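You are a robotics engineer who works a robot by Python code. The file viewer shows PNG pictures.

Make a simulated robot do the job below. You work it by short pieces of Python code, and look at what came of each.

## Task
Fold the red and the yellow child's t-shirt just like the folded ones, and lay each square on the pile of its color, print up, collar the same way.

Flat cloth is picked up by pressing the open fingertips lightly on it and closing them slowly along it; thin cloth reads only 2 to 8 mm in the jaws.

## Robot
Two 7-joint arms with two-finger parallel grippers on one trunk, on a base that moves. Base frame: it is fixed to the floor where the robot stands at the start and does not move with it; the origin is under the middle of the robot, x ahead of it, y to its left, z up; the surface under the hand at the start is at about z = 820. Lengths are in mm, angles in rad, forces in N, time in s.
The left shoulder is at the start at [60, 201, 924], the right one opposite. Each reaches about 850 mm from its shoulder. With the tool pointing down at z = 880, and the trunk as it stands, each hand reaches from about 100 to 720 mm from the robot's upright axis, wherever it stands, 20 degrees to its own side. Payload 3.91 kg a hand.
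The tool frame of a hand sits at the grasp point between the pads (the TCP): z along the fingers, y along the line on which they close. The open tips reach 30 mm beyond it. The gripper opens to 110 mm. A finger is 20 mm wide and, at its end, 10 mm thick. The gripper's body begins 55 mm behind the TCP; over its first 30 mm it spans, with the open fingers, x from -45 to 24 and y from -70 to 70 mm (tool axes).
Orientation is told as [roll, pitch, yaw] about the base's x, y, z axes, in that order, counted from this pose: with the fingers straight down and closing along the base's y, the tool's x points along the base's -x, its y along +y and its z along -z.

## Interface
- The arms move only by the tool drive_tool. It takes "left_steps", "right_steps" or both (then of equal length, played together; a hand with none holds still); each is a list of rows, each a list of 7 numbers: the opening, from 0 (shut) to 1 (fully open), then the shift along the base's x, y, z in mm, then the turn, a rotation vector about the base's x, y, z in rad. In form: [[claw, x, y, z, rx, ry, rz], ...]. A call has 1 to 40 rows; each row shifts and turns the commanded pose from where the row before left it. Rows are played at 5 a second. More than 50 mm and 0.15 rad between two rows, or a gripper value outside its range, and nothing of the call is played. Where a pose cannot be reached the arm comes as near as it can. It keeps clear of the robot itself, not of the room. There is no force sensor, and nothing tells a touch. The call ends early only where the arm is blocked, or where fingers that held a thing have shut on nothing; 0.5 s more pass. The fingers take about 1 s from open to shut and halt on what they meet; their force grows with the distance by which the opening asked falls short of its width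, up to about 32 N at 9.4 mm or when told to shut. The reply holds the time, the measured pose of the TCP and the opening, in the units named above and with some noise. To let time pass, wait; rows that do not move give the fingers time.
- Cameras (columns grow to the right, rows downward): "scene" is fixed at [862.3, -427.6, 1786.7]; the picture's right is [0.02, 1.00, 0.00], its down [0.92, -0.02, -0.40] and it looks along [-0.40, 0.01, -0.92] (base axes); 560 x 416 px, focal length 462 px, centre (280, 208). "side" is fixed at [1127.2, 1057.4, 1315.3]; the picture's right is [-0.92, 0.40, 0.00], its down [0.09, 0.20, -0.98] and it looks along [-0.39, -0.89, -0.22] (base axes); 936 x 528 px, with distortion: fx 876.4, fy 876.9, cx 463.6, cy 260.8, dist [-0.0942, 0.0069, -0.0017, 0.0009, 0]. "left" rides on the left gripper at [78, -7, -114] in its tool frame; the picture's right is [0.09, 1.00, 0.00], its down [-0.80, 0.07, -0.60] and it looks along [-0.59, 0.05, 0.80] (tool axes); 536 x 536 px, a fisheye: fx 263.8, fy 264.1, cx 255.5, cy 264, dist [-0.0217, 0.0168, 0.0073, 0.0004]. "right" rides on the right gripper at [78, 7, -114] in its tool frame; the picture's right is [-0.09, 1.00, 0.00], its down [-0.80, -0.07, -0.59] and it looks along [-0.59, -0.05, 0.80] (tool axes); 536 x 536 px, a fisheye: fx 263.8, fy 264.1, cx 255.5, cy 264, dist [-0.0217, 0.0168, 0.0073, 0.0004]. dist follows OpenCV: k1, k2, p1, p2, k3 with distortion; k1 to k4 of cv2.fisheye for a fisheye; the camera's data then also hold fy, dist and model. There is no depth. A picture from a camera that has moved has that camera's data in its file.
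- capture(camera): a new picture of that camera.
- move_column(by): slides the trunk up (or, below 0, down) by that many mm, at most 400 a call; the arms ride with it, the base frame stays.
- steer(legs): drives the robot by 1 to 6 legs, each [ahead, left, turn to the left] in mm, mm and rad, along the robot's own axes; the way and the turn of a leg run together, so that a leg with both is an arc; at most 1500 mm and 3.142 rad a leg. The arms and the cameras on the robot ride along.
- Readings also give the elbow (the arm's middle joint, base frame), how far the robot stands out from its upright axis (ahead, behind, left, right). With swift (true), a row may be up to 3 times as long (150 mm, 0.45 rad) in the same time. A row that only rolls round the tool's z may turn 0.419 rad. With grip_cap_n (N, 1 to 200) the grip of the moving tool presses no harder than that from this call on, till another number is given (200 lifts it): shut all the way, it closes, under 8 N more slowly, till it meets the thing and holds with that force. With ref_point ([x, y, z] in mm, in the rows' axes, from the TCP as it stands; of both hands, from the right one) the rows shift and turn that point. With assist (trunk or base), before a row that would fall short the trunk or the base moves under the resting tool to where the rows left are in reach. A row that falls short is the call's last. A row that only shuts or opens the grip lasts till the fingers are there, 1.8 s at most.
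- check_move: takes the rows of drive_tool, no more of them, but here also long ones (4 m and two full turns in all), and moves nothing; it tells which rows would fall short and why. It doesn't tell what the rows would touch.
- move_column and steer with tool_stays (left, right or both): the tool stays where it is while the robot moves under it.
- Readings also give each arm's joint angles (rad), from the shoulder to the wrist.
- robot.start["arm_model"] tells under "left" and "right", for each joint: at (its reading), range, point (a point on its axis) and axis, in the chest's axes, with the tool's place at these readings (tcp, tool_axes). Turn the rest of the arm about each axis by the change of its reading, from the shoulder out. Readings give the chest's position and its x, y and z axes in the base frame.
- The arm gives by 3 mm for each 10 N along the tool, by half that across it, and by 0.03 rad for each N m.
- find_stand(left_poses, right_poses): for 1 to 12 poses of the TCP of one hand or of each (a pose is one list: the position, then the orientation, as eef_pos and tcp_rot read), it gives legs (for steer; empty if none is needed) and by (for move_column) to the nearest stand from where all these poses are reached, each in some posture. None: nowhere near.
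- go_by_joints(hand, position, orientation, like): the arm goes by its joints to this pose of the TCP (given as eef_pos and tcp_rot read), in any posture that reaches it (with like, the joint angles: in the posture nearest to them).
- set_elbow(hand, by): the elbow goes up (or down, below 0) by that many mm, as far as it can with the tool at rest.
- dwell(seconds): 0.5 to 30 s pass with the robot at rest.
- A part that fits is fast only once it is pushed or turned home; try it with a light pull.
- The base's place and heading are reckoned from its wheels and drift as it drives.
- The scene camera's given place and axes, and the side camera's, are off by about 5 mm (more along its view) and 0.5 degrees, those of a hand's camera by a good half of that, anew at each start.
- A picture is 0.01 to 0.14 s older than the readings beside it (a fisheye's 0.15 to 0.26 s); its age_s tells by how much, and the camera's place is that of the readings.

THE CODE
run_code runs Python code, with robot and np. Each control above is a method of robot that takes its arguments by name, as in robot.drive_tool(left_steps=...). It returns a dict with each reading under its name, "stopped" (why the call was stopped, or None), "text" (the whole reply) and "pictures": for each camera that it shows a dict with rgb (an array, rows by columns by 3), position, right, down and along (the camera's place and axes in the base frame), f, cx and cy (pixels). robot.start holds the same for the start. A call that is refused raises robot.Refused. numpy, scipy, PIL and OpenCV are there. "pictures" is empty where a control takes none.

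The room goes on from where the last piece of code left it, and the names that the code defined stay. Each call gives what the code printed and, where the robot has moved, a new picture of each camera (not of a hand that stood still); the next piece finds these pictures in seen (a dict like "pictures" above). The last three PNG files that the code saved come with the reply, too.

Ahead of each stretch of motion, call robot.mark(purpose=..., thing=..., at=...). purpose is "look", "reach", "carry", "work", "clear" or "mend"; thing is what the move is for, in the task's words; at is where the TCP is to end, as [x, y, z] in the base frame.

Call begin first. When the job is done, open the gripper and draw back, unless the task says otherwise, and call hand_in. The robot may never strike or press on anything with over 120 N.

Request:
begin()

```text
The code runs in /workdir/runs/start0.
clock: 0.0
left_eef_pos: [444.5, -33.8, 1105.9]
left_tcp_rot: [0.0, 0.002, 0.0]
left_gripper_width: 110.1
left_joint angles: [-0.771, 0.668, -0.061, 0.841, -0.232, 1.859, 0.679]
left_elbow: [210.0, 155.0, 1223.0]
right_eef_pos: [313.8, -407.8, 1159.9]
right_tcp_rot: [0.002, 0.003, 0.002]
right_gripper_width: 110.1
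right_joint angles: [0.276, -0.056, 0.103, 1.129, -0.37, 1.979, -0.337]
right_elbow: [42.0, -312.0, 1242.0]
trunk travel left (down, up): [-368.0, 222.0]
robot x, y, heading: [-2.1, 2.0, -0.002]
stands out: [500.0, 290.0, 300.0, 480.0]
chest position: [1.3, -0.9, 923.4]
chest axes: [[1.0, 0.0, -0.0014], [0.0, 1.0, 0.001], [0.0014, -0.001, 1.0]]
at 0 s; pictures: scene, right, left, side
```

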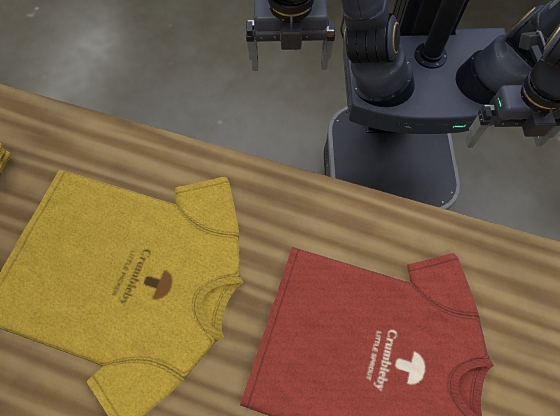

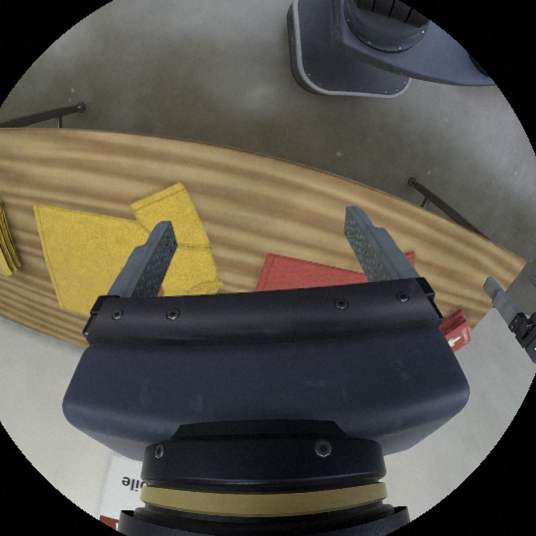

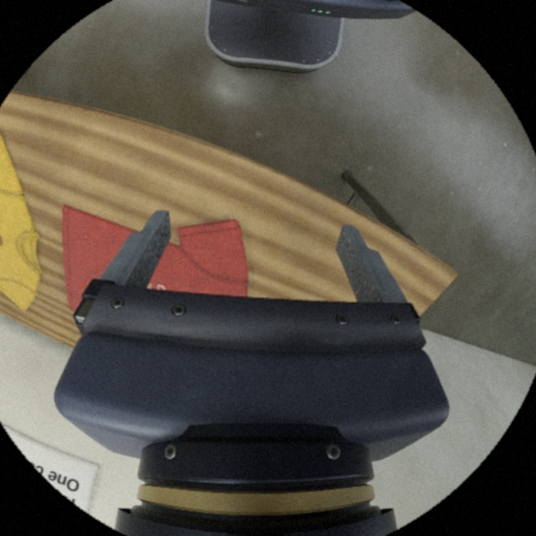

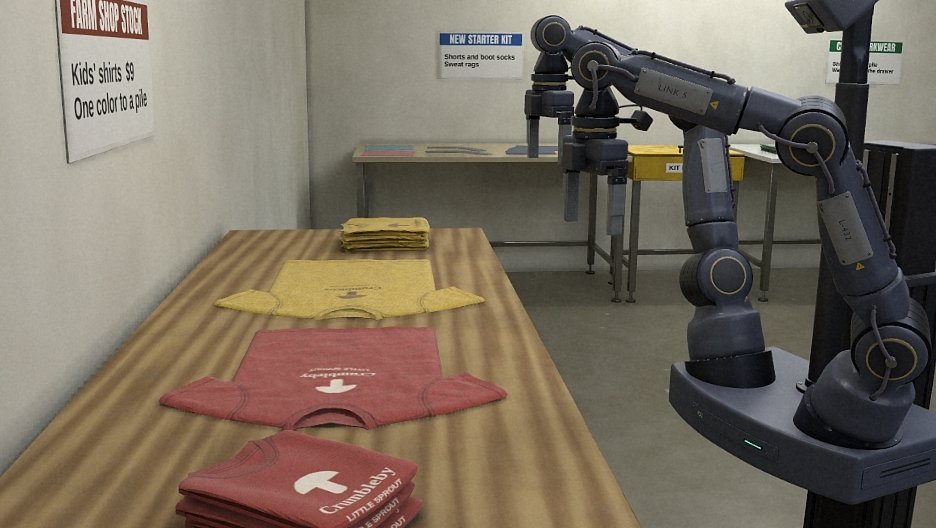

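```python
import cv2, json, os
from PIL import Image
print(os.getcwd(), os.listdir('.'))
st=robot.start
print(st.keys())
for k,v in st['pictures'].items():
    print(k,{a:(b if a!='rgb' else b.shape) for a,b in v.items()})
print(st['arm_model'])
print(st['text'])
def up(img,name,s=2,box=None):
    if box: img=img[box[1]:box[3],box[0]:box[2]]
    Image.fromarray(cv2.resize(img,None,fx=s,fy=s,interpolation=cv2.INTER_CUBIC)).save(name)
P0=st['pictures']
up(P0['scene']['rgb'],'a.png',2.5)
up(P0['side']['rgb'],'b.png',3,(130,380,530,528))
up(P0['side']['rgb'],'c.png',6,(300,190,480,290))
```

```text
/workdir/runs/start0 ['now.json', '.link', '.new', '.mark', '.shown', 'printed.txt', 'pics']
dict_keys(['stopped', 'text', 'clock', 'left_eef_pos', 'left_tcp_rot', 'left_gripper_width', 'left_joint angles', 'left_elbow', 'right_eef_pos', 'right_tcp_rot', 'right_gripper_width', 'right_joint angles', 'right_elbow', 'trunk travel left (down, up)', 'robot x, y, heading', 'stands out', 'chest position', 'chest axes', 'pictures', 'arm_model'])
scene {'position': array([ 862.3, -427.6, 1786.7]), 'right': array([0.0176, 0.9998, 0.    ]), 'down': array([ 0.9182, -0.0162, -0.3957]), 'along': array([-0.3957,  0.007 , -0.9184]), 'f': 462.1, 'cx': 280.0, 'cy': 208.0, 'age_s': 0.095, 'rgb': (416, 560, 3)}
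right {'position': array([ 235.6, -401.2, 1274.6]), 'right': array([0.0868, 0.9962, 0.0021]), 'down': array([ 0.8025, -0.0712,  0.5924]), 'along': array([ 0.5903, -0.0497, -0.8057]), 'f': 263.8, 'cx': 255.5, 'cy': 264.0, 'fy': 264.1, 'dist': array([-0.0217,  0.0168,  0.0073,  0.0004]), 'model': 'fisheye', 'age_s': 0.18, 'rgb': (536, 536, 3)}
left {'position': array([ 366.1,  -41.1, 1219.2]), 'right': array([-8.810e-02,  9.961e-01,  7.000e-04]), 'down': array([0.8015, 0.0705, 0.594 ]), 'along': array([ 0.5916,  0.0529, -0.8045]), 'f': 263.8, 'cx': 255.5, 'cy': 264.0, 'fy': 264.1, 'dist': array([-0.0217,  0.0168,  0.0073,  0.0004]), 'model': 'fisheye', 'age_s': 0.204, 'rgb': (536, 536, 3)}
side {'position': array([1127.2, 1057.4, 1315.3]), 'right': array([-0.9172,  0.3983,  0.    ]), 'down': array([ 0.0881,  0.2029, -0.9752]), 'along': array([-0.3885, -0.8945, -0.2212]), 'f': 876.4, 'cx': 463.6, 'cy': 260.8, 'fy': 876.9, 'dist': array([-0.0942,  0.0069, -0.0017,  0.0009,  0.    ]), 'model': 'radial', 'age_s': 0.101, 'rgb': (528, 936, 3)}
{'left': {'at': [-0.77196, 0.66864, -0.06109, 0.84142, -0.23283, 1.85947, 0.67841], 'range': [[-2.25147, 2.25147], [-1.46608, 2.05949], [-2.56563, 2.56563], [0.03491, 2.6529], [-2.86234, 2.86234], [-2.00713, 2.00713], [-3.00197, 3.00197]], 'point': [[58.9, 147.0, -151.0], [58.7, 202.3, 0.1], [103.7, 188.5, 90.0], [208.5, 156.3, 299.6], [283.0, 96.3, 328.2], [441.2, -31.3, 389.0], [441.3, -31.4, 319.0]], 'axis': [[-0.0013, 0.3439, 0.939], [0.6978, 0.6729, -0.2455], [-0.443, 0.1362, -0.8861], [0.6622, 0.716, -0.221], [-0.7458, 0.6013, -0.2867], [0.6276, 0.7785, 0.0001], [-0.0016, 0.0012, 1.0]], 'slides': [False, False, False, False, False, False, False], 'tcp': [441.5, -31.6, 184.0], 'tool_axes': [[-1.0, 0.0, -0.0016], [0.0, 1.0, -0.0012], [0.0016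, -0.0012, -1.0]]}, 'right': {'at': [0.27524, -0.05515, 0.1028, 1.12958, -0.37001, 1.9799, -0.33685], 'range': [[-2.25147, 2.25147], [-1.46608, 2.05949], [-2.56563, 2.56563], [0.03491, 2.6529], [-2.86234, 2.86234], [-2.00713, 2.00713], [-3.00197, 3.00197]], 'point': [[58.9, -145.4, -150.7], [58.7, -200.5, 0.5], [53.2, -233.7, 96.2], [40.4, -311.1, 319.4], [126.9, -341.3, 359.1], [310.7, -405.4, 443.4], [310.7, -405.4, 373.4]], 'axis': [[0.0013, 0.342, -0.9397], [0.2714, 0.9043, 0.3294], [-0.0543, -0.3274, 0.9434], [0.1714, 0.9277, 0.3318], [0.8663, -0.3023, 0.3976], [0.3295, 0.9442, -0.0001], [-0.0002, 0.0, -1.0]], 'slides': [False, False, False, False, False, False, False], 'tcp': [310.6, -405.4, 238.4], 'tool_axes': [[-1.0, -0.0011, 0.0002], [-0.0011, 1.0, 0.0], [-0.0002, 0.0, -1.0]]}}
clock: 0.0
left_eef_pos: [444.5, -33.8, 1105.9]
left_tcp_rot: [0.0, 0.002, 0.0]
left_gripper_width: 110.1
left_joint angles: [-0.771, 0.668, -0.061, 0.841, -0.232, 1.859, 0.679]
left_elbow: [210.0, 155.0, 1223.0]
right_eef_pos: [313.8, -407.8, 1159.9]
right_tcp_rot: [0.002, 0.003, 0.002]
right_gripper_width: 110.1
right_joint angles: [0.276, -0.056, 0.103, 1.129, -0.37, 1.979, -0.337]
right_elbow: [42.0, -312.0, 1242.0]
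trunk travel left (down, up): [-368.0, 222.0]
robot x, y, heading: [-2.1, 2.0, -0.002]
stands out: [500.0, 290.0, 300.0, 480.0]
chest position: [1.3, -0.9, 923.4]
chest axes: [[1.0, 0.0, -0.0014], [0.0, 1.0, 0.001], [0.0014, -0.001, 1.0]]
at 0 s; pictures: a.png, b.png, c.png
```

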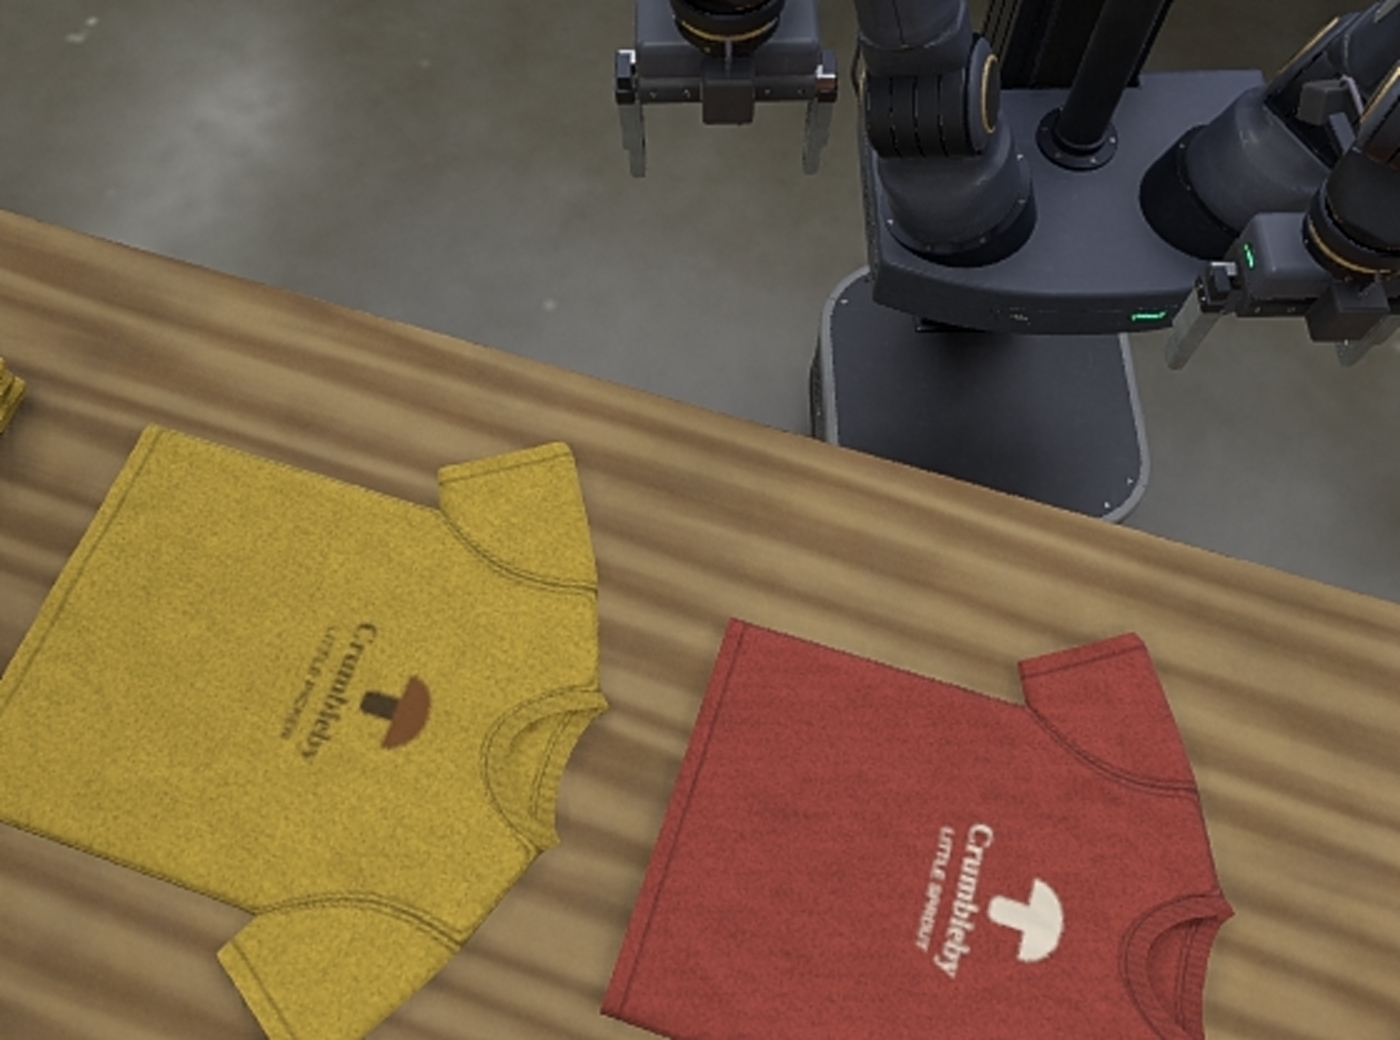

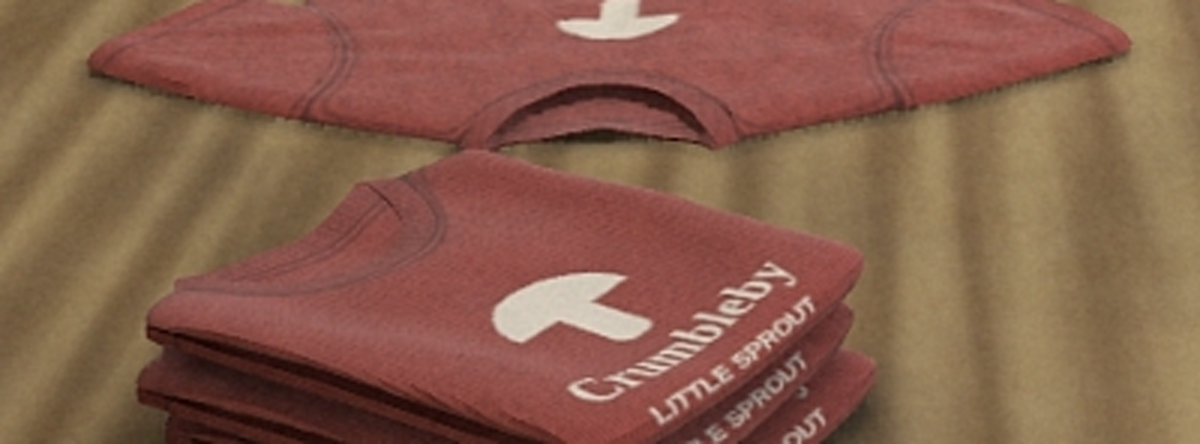

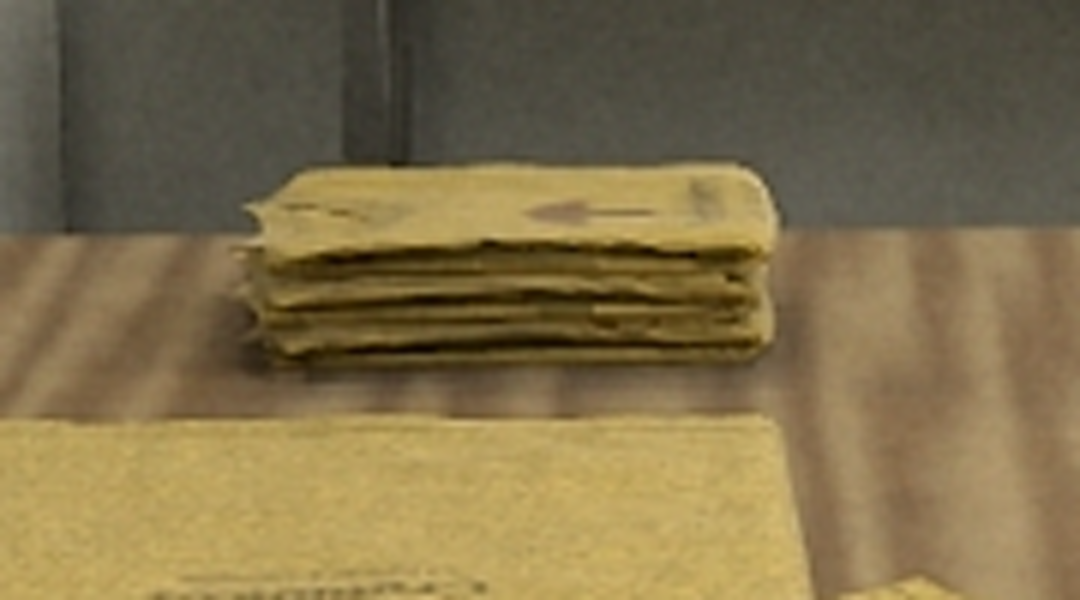

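```python
def proj(c,P):
    P=np.asarray(P,float); d=P-np.asarray(c['position'])
    x=d@np.asarray(c['right']); y=d@np.asarray(c['down']); z=d@np.asarray(c['along'])
    m=c.get('model'); f=c['f']; fy=c.get('fy',f)
    if m=='fisheye':
        r=np.hypot(x,y); th=np.arctan2(r,z); k=c['dist']
        td=th*(1+k[0]*th**2+k[1]*th**4+k[2]*th**6+k[3]*th**8)
        s=td/np.maximum(r,1e-9); u=x*s; v=y*s
        bad=th>1.3
    else:
        u=x/z; v=y/z; bad=z<=0
        if m=='radial':
            k1,k2,p1,p2,k3=c['dist']; r2=u*u+v*v
            bad=bad|(r2>1)
            g=1+k1*r2+k2*r2**2+k3*r2**3
            u,v=u*g+2*p1*u*v+p2*(r2+2*u*u), v*g+p1*(r2+2*v*v)+2*p2*u*v
    U=np.where(bad,-1e4,u*f+c['cx']); V=np.where(bad,-1e4,v*fy+c['cy'])
    return np.stack([U,V],-1)
def ray(c,u,v):
    m=c.get('model'); f=c['f']; fy=c.get('fy',f)
    a=(u-c['cx'])/f; b=(v-c['cy'])/fy
    if m=='fisheye':
        td=np.hypot(a,b); th=td; k=c['dist']
        for _ in range(30): th=td/(1+k[0]*th**2+k[1]*th**4+k[2]*th**6+k[3]*th**8)
        d=np.array([a/max(td,1e-9)*np.sin(th),b/max(td,1e-9)*np.sin(th),np.cos(th)])
    elif m=='radial':
        p=cv2.undistortPoints(np.array([[[a,b]]],float),np.eye(3),np.array(c['dist'],float))[0,0]
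        d=np.array([p[0],p[1],1])
    else: d=np.array([a,b,1])
    w=d[0]*np.asarray(c['right'])+d[1]*np.asarray(c['down'])+d[2]*np.asarray(c['along'])
    return w/np.linalg.norm(w)
def onz(c,u,v,z=820):
    w=ray(c,u,v); p=np.asarray(c['position']); return p+w*(z-p[2])/w[2]
def tri(obs):
    A=np.zeros((3,3)); b=np.zeros(3)
    for c,u,v in obs:
        w=ray(c,u,v); M=np.eye(3)-np.outer(w,w); A+=M; b+=M@np.asarray(c['position'])
    p=np.linalg.solve(A,b)
    return p,[float(np.linalg.norm(np.cross(p-np.asarray(c['position']),ray(c,u,v)))) for c,u,v in obs]
sc=P0['scene']; sd=P0['side']
e1=onz(sc,0,84); e2=onz(sc,559,240); print(e1,e2, np.degrees(np.arctan2(*(e2-e1)[[0,1]])))
print(onz(sd,482,228),onz(sd,640,527),onz(sd,230,230),onz(sd,0,478))
pairs={'red hem near':((292.5,247.3),(434,327)),'red hem far':((240.5,405),(256,330)),'red slv near top':((455,253),(507,394)),'red slv near bot':((407.5,264.5),(466,373)),'red neck near':((493.5,365.5),(368,429)),
'yel hem near':((60,170),(429,260)),'yel slv near top':((227,177),(485,299)),'yel slv near bot':((175.5,187),(453,286)),'yel slv far bot':((87,382),(252,289))}
for k,(a,b) in pairs.items():
    print(k,tri([(sc,*a),(sd,*b)]),onz(sc,*a),onz(sd,*b))
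```

```text
[   85.39310689 -1135.12648778   820.        ] [533.70725264 195.39065433 820.        ] 18.621104373958488
[   25.06303726 -1338.92376328   820.        ] [606.36408947 344.29465443 820.        ] [  742.01159664 -1616.66213354   820.        ] [1271.4679711   -55.15714801  820.        ]
red hem near (array([ 550.77190238, -396.31913559,  836.17314106]), [5.003232554172902, 5.003232554172878]) [ 540.28678022 -394.43016446  820.        ] [ 537.9725544  -441.80708294  820.        ]
red hem far (array([ 861.73293877, -503.01474922,  836.05672518]), [4.536214679547056, 4.536214679547119]) [ 857.17583833 -503.51419038  820.        ] [ 857.44046733 -556.20026262  820.        ]
red slv near top (array([570.00305369, -47.46643757, 832.78983951]), [6.357782471106956, 6.357782471106815]) [559.62312732 -39.6279074  820.        ] [563.84901449 -72.78842173 820.        ]
red slv near bot (array([ 592.5683956 , -152.43616757,  833.49371064]), [4.926513066109615, 4.926513066109892]) [ 583.74594283 -146.74527097  820.        ] [ 584.04607284 -183.37319548  820.        ]
red neck near (array([800.16210413,  -8.48640733, 830.34227042]), [5.7585048456630865, 5.758504845662943]) [793.81906779  -2.28034584 820.        ] [799.48451967 -30.37954634 820.        ]
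yel hem near (array([ 352.96927805, -930.00543364,  835.79084046]), [5.029118214098257, 5.029118214098355]) [ 338.94937784 -937.93662576  820.        ] [ 335.03481829 -989.36207158  820.        ]
yel slv near top (array([ 378.25804004, -542.53143929,  835.4284765 ]), [5.44046454096141, 5.440464540961394]) [ 364.43751166 -543.12874286  820.        ] [ 362.62905036 -587.82743667  820.        ]
yel slv near bot (array([ 402.43162498, -658.51775278,  838.08065472]), [4.828599133136798, 4.828599133136595]) [ 388.39923522 -662.03424559  820.        ] [ 382.21845555 -718.22678404  820.        ]
yel slv far bot (array([ 815.84772614, -798.5248482 ,  838.47892681]), [4.525028732540361, 4.525028732540493]) [ 810.39655209 -804.96610848  820.        ] [ 808.38034831 -871.4478638   820.        ]
at 0 s; pictures: none, as the robot has not moved
```

```python
TH=np.radians(-18.8)
EU=np.array([np.cos(TH),np.sin(TH),0]); EV=np.array([-np.sin(TH),np.cos(TH),0]); EZ=np.array([0,0,1.])
def T(u,v,z): return u*EU+v*EV+z*EZ
def Ti(p): p=np.asarray(p); return np.array([p@EU,p@EV,p[2]])
def top(c,z,ur,vr,s=1.0,grid=50,name=None,marks=None):
    # image: right = -v ; up = +u  (as the robot sees it)
    us=np.arange(ur[1],ur[0],-1/s); vs=np.arange(vr[1],vr[0],-1/s)
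    V,U=np.meshgrid(vs,us)
    P=U[...,None]*EU+V[...,None]*EV+z*EZ
    uv=proj(c,P).astype(np.float32)
    im=cv2.remap(c['rgb'],uv[...,0],uv[...,1],cv2.INTER_CUBIC)
    if grid:
        ov=im.copy()
        for u in np.arange(np.ceil(ur[0]/grid)*grid,ur[1],grid):
            y=int(round((ur[1]-u)*s)); cv2.line(ov,(0,y),(im.shape[1],y),(0,255,255),1)
        for v in np.arange(np.ceil(vr[0]/grid)*grid,vr[1],grid):
            x=int(round((vr[1]-v)*s)); cv2.line(ov,(x,0),(x,im.shape[0]),(0,255,255),1)
        im=cv2.addWeighted(ov,0.3,im,0.7,0)
        st_=grid if grid*s>=45 else 2*grid
        for u in np.arange(np.ceil(ur[0]/st_)*st_,ur[1],st_):
            cv2.putText(im,str(int(u)),(2,int((ur[1]-u)*s)-2),0,0.4,(255,255,255),1)
        for v in np.arange(np.ceil(vr[0]/st_)*st_,vr[1],st_):
            cv2.putText(im,str(int(v)),(int((vr[1]-v)*s)+2,12),0,0.4,(255,255,255),1)
    if marks:
        for (u,v) in marks: cv2.circle(im,(int((vr[1]-v)*s),int((ur[1]-u)*s)),3,(0,0,255),-1)
    if name: Image.fromarray(im).save(name)
    return im
top(sc,828,(350,1250),(-1300,750),0.75,name='a.png')
top(sd,832,(350,1300),(-1300,750),0.75,name='b.png')
a=top(P0['right'],828,(350,1000),(-1300,750),0.75);b=top(P0['left'],828,(350,1000),(-1300,750),0.75)
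Image.fromarray(np.vstack([a,b])).save('c.png')
```

```text
at 0 s; pictures: a.png, b.png, c.png
```

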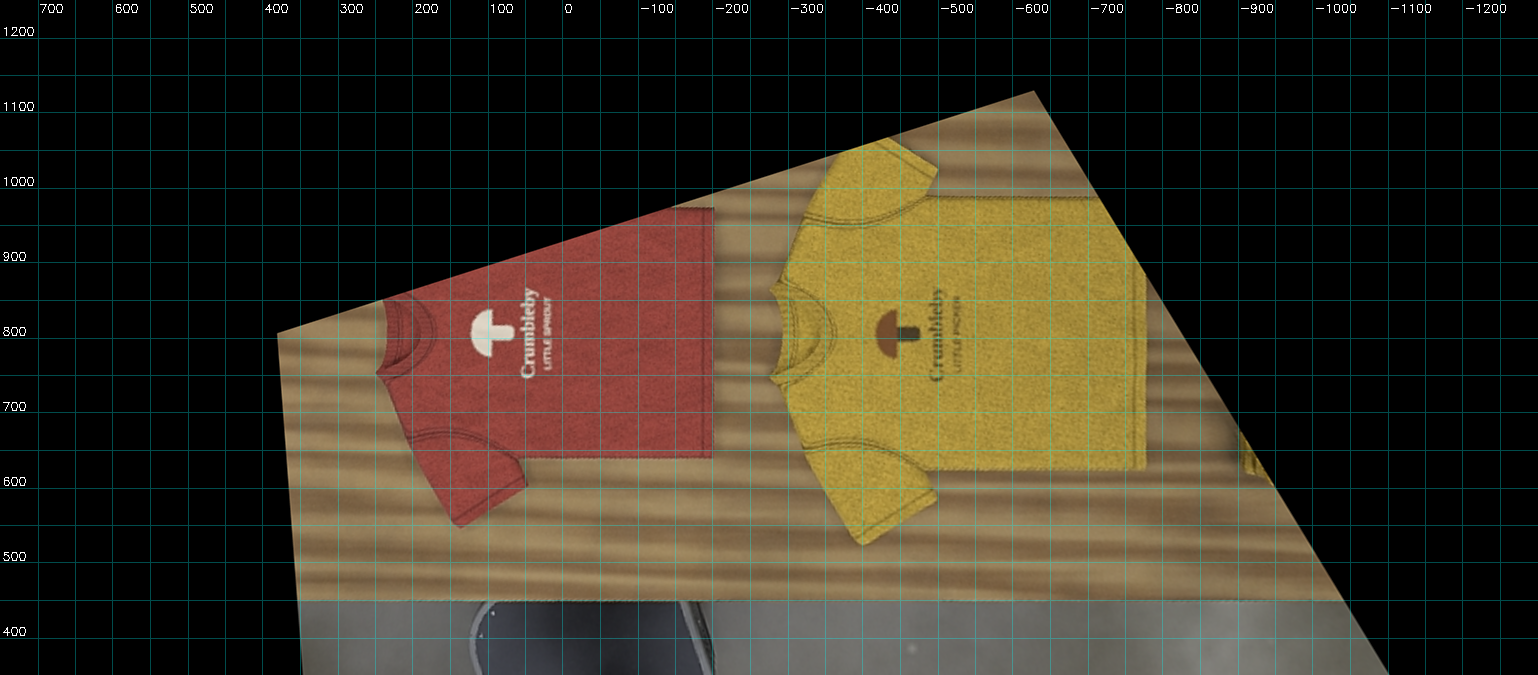

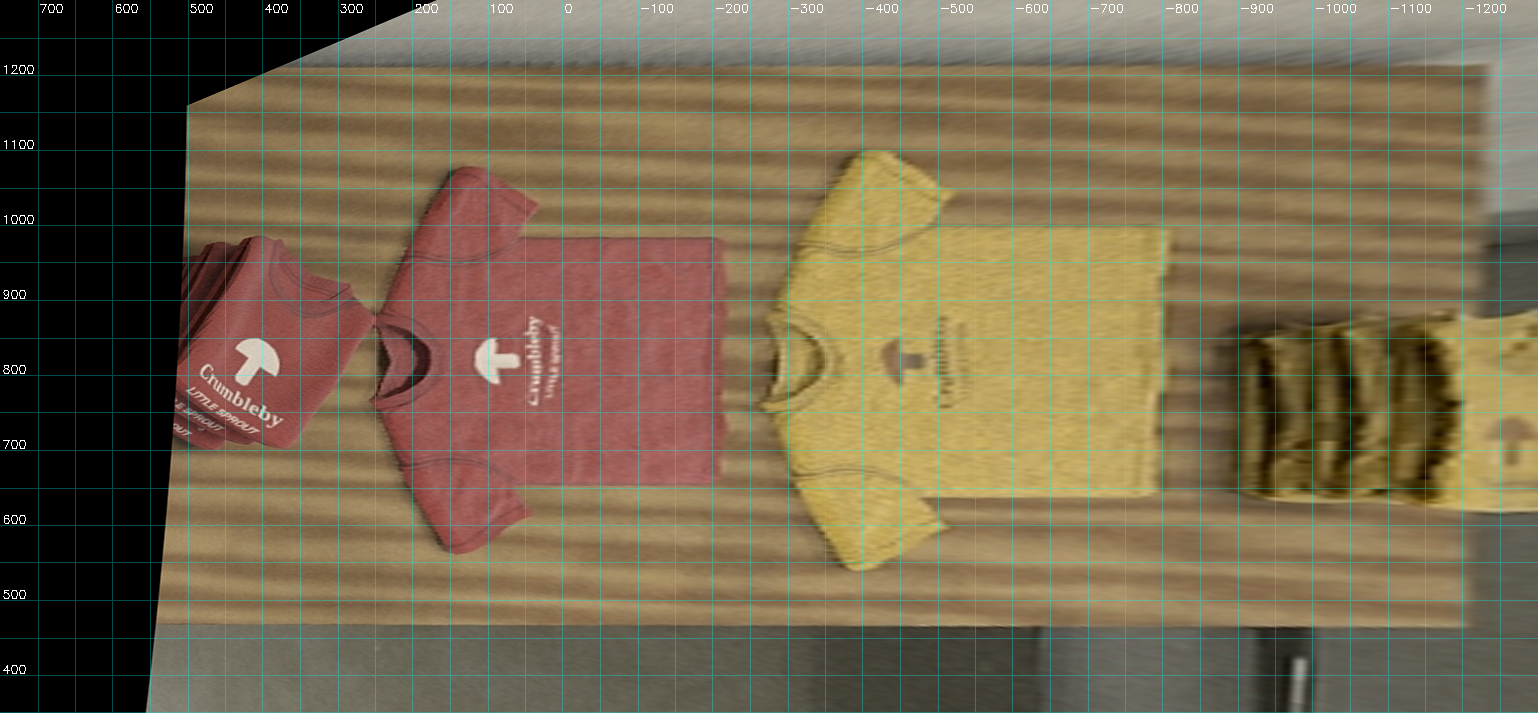

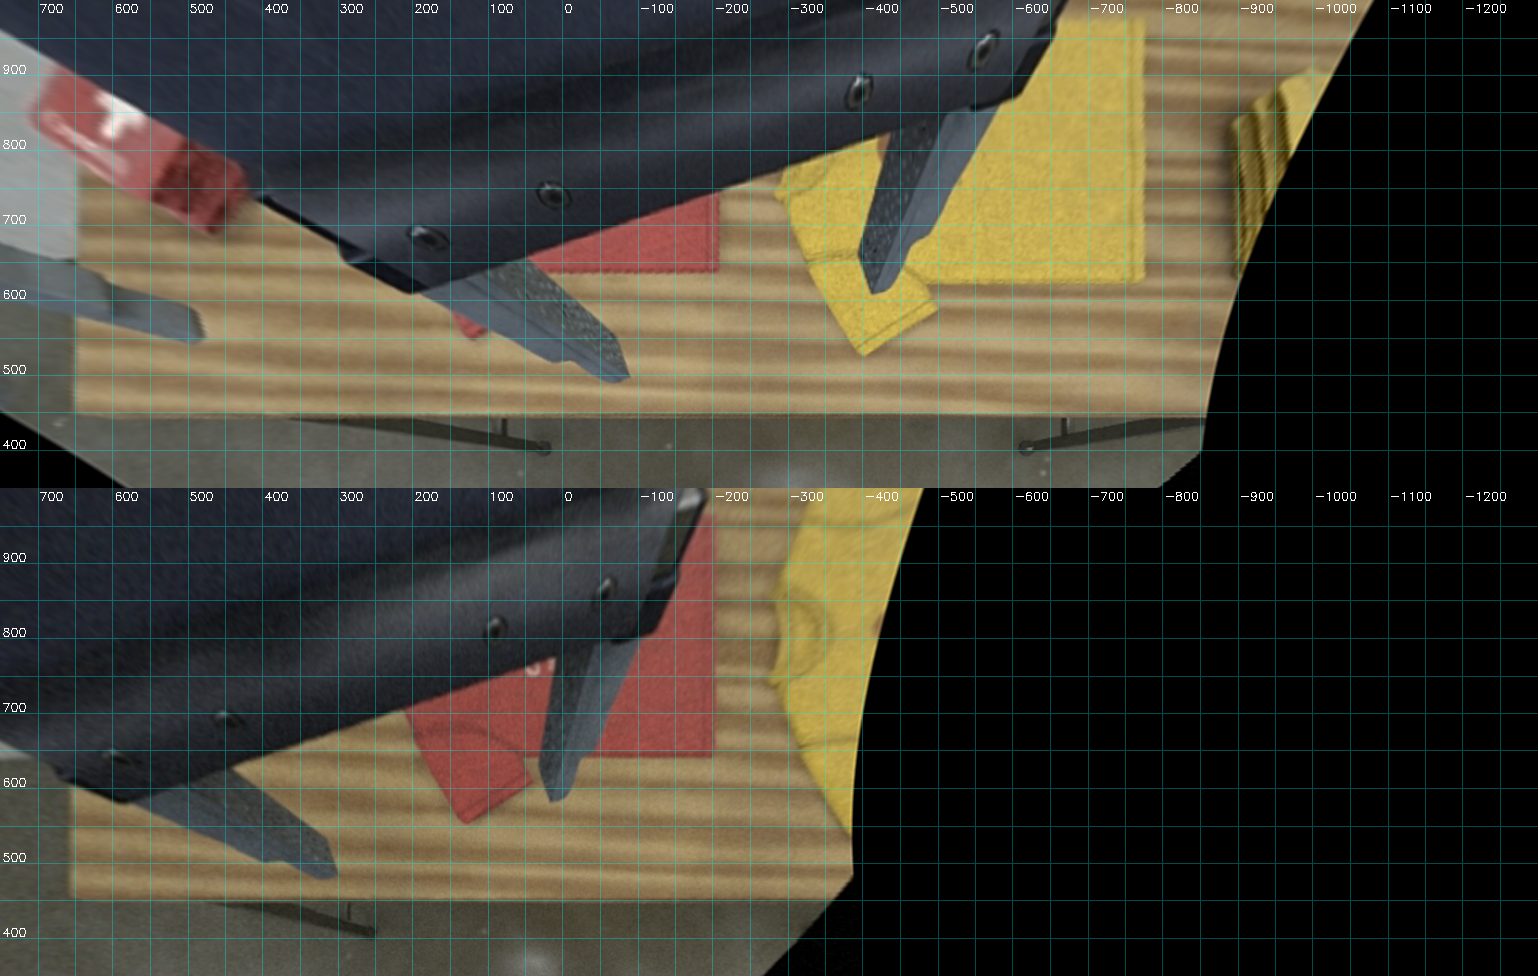

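```python
# average several side pictures to cut grain
def avg(cam,n=6):
    cs=[robot.capture(camera=cam)['pictures'][cam] for _ in range(n)]
    c=dict(cs[-1]); c['rgb']=np.mean([k['rgb'].astype(float) for k in cs],0).round().astype(np.uint8); return c
sdA=avg('side'); scA=avg('scene'); rA=avg('right'); lA=avg('left')
a=top(sdA,885,(650,1050),(280,680),2); b=top(sdA,832,(620,1020),(-100,300),2)
Image.fromarray(np.hstack([a,b])).save('a.png')
up(sdA['rgb'],'b.png',5,(160,415,440,528))
up(sdA['rgb'],'c.png',12,(330,208,440,262))
```

```text
at 0 s; pictures: a.png, b.png, c.png
```

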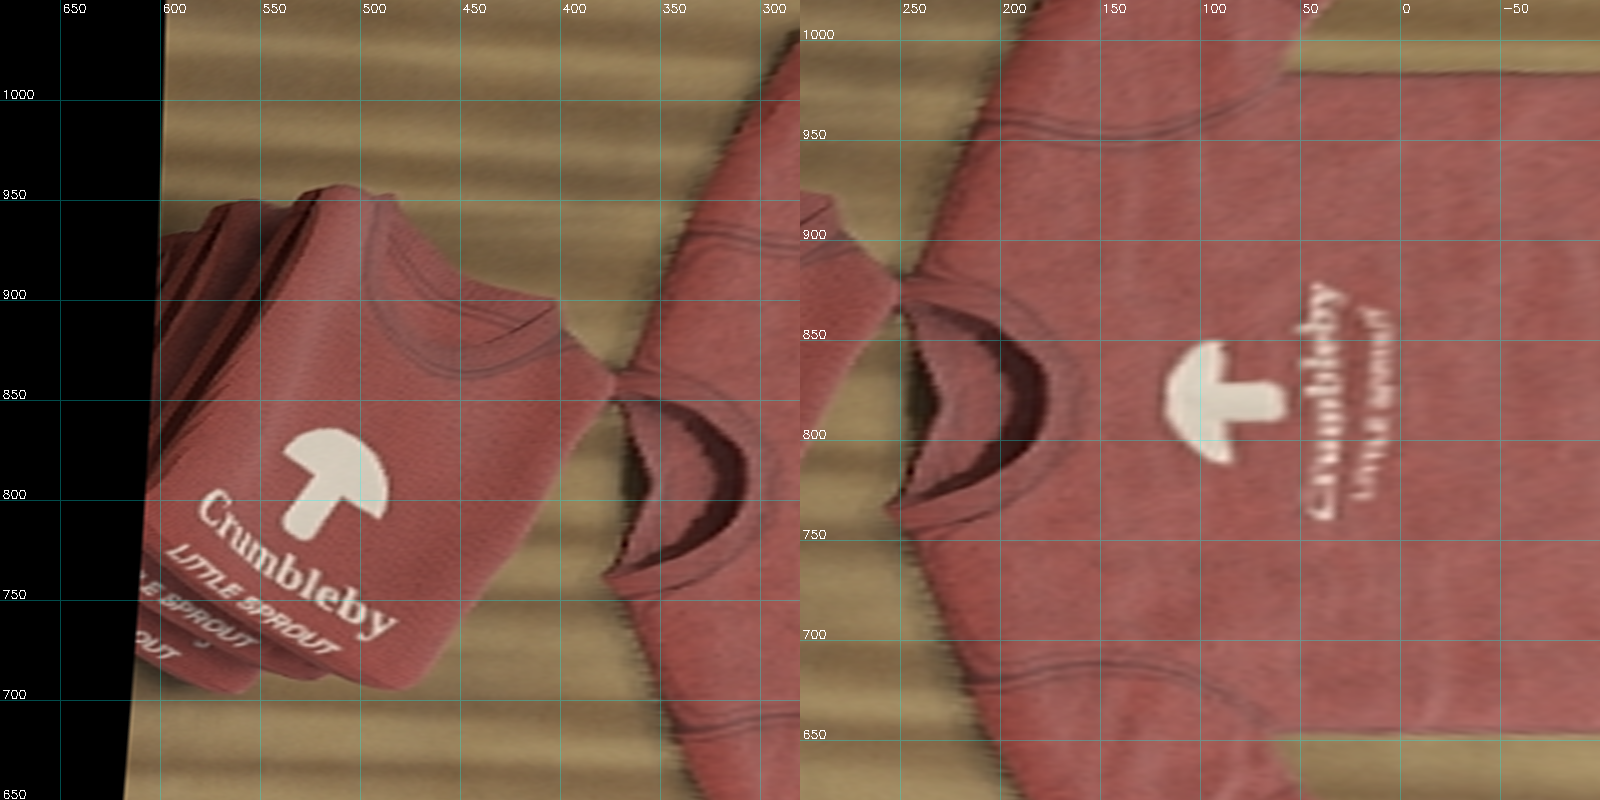

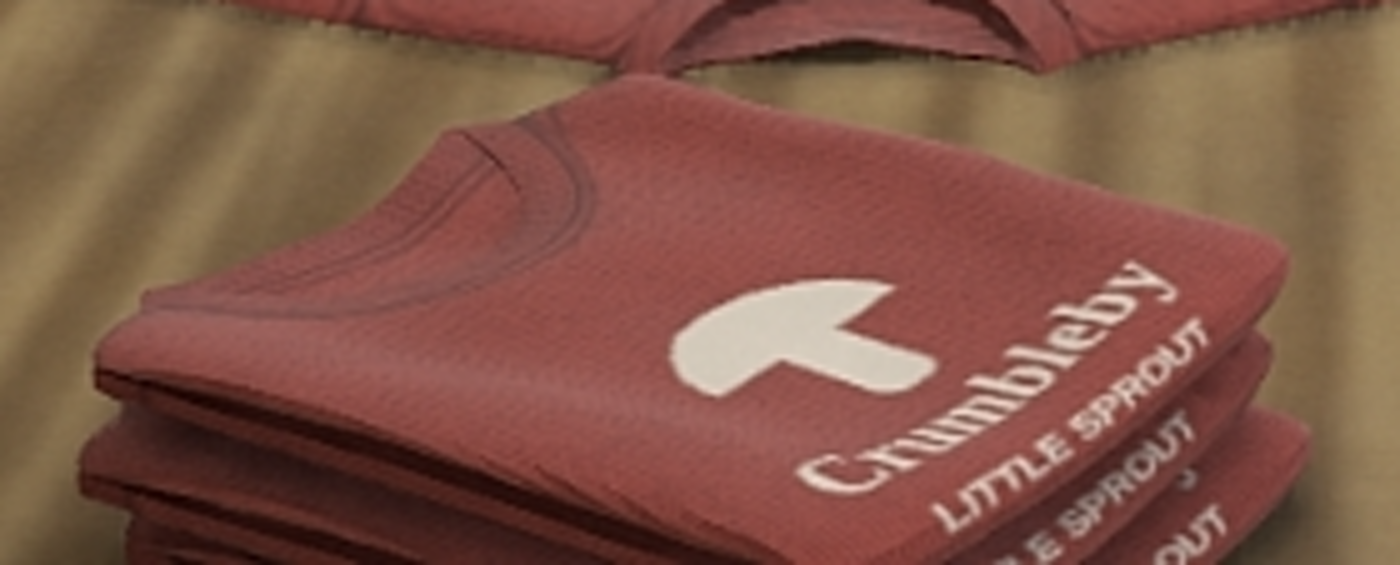

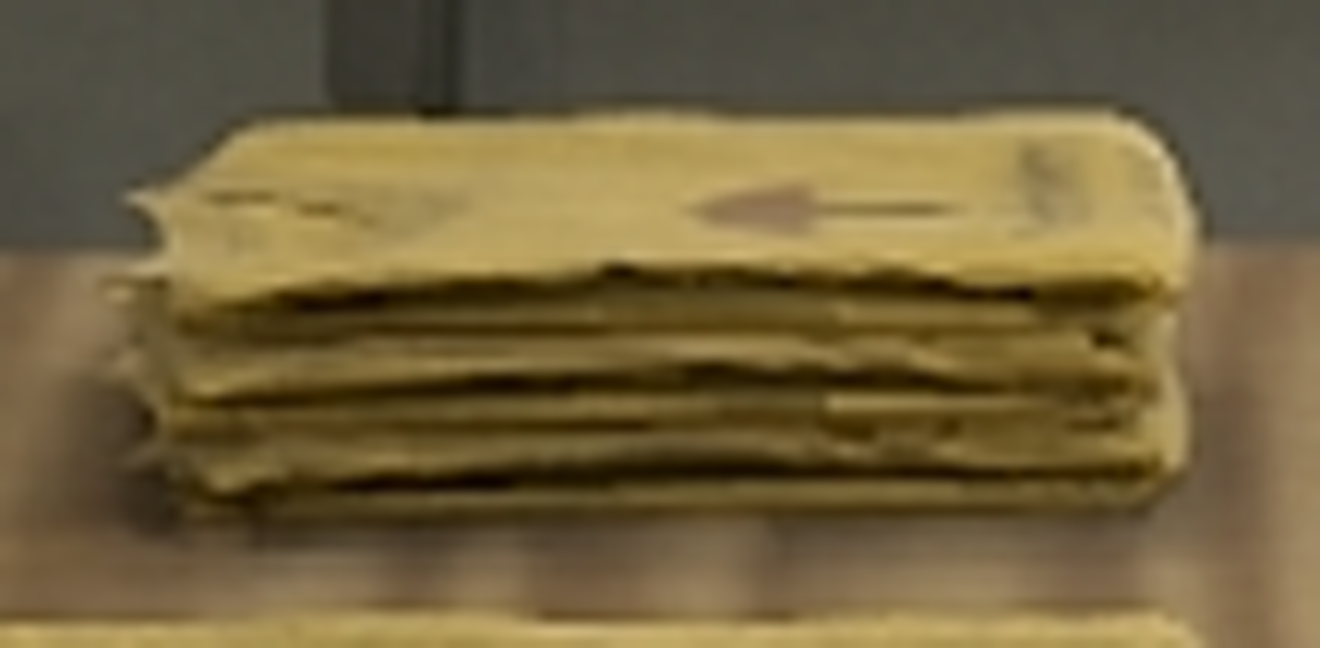

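```python
from scipy.spatial.transform import Rotation as Rot
print('LED',tri([(sc,460,126),(sd,752,446)]), 'usb',tri([(sc,407.5,126.5),(sd,699,414)]))
print('chest corner',tri([(sc,350,108),(sd,671,364)]))
print('chest bottom', tri([(sc,350,121),(sd,669,402)]))
up(scA['rgb'],'a.png',5,(310,20,560,230))
up(sdA['rgb'],'b.png',4,(640,280,936,528))
up(np.hstack([lA['rgb'][:300],rA['rgb'][:300]]),'c.png',1.7)
AM=st['arm_model']
def fk(h,q,full=False):
    m=AM[h]; R=np.eye(3); t=np.zeros(3); pts=[]; axs=[]
    for i in range(7):
        p=R@np.array(m['point'][i])+t; a=R@np.array(m['axis'][i]); a/=np.linalg.norm(a)
        pts.append(p); axs.append(a)
        Ri=Rot.from_rotvec(a*(q[i]-m['at'][i])).as_matrix()
        R=Ri@R; t=Ri@(t-p)+p
    P=R@np.array(m['tcp'])+t; Rt=R@np.array(m['tool_axes']).T
    return (P,Rt,np.array(pts),np.array(axs)) if full else (P,Rt)
for h in ('left','right'):
    P,R,pts,axs=fk(h,st[h+'_joint angles'],True); print(P+st['chest position'],np.linalg.norm(pts[3]-pts[1]),np.linalg.norm(pts[5]-pts[3]),np.linalg.norm(P-pts[5]))
```

```text
LED (array([183.40630681,  65.91535644, 725.22575808]), [10.353382581421357, 10.353382581421203]) usb (array([180.89579677, -74.73816181, 725.59778615]), [8.668184952114908, 8.668184952114554])
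chest corner (array([ 134.92609897, -228.86144474,  758.03477171]), [3.0610738026699567, 3.0610738026698225])
chest bottom (array([ 134.68451466, -220.70982096,  686.78721429]), [8.702953875196535, 8.702953875196501])
[ 443.03747291  -32.23336873 1107.67062796] 338.01817998462036 311.9862336646752 205.00043902334392
[ 311.79821858 -406.56466117 1162.14892876] 338.03026491724796 311.9784928484405 205.0000243902426
at 0 s; pictures: a.png, b.png, c.png
```

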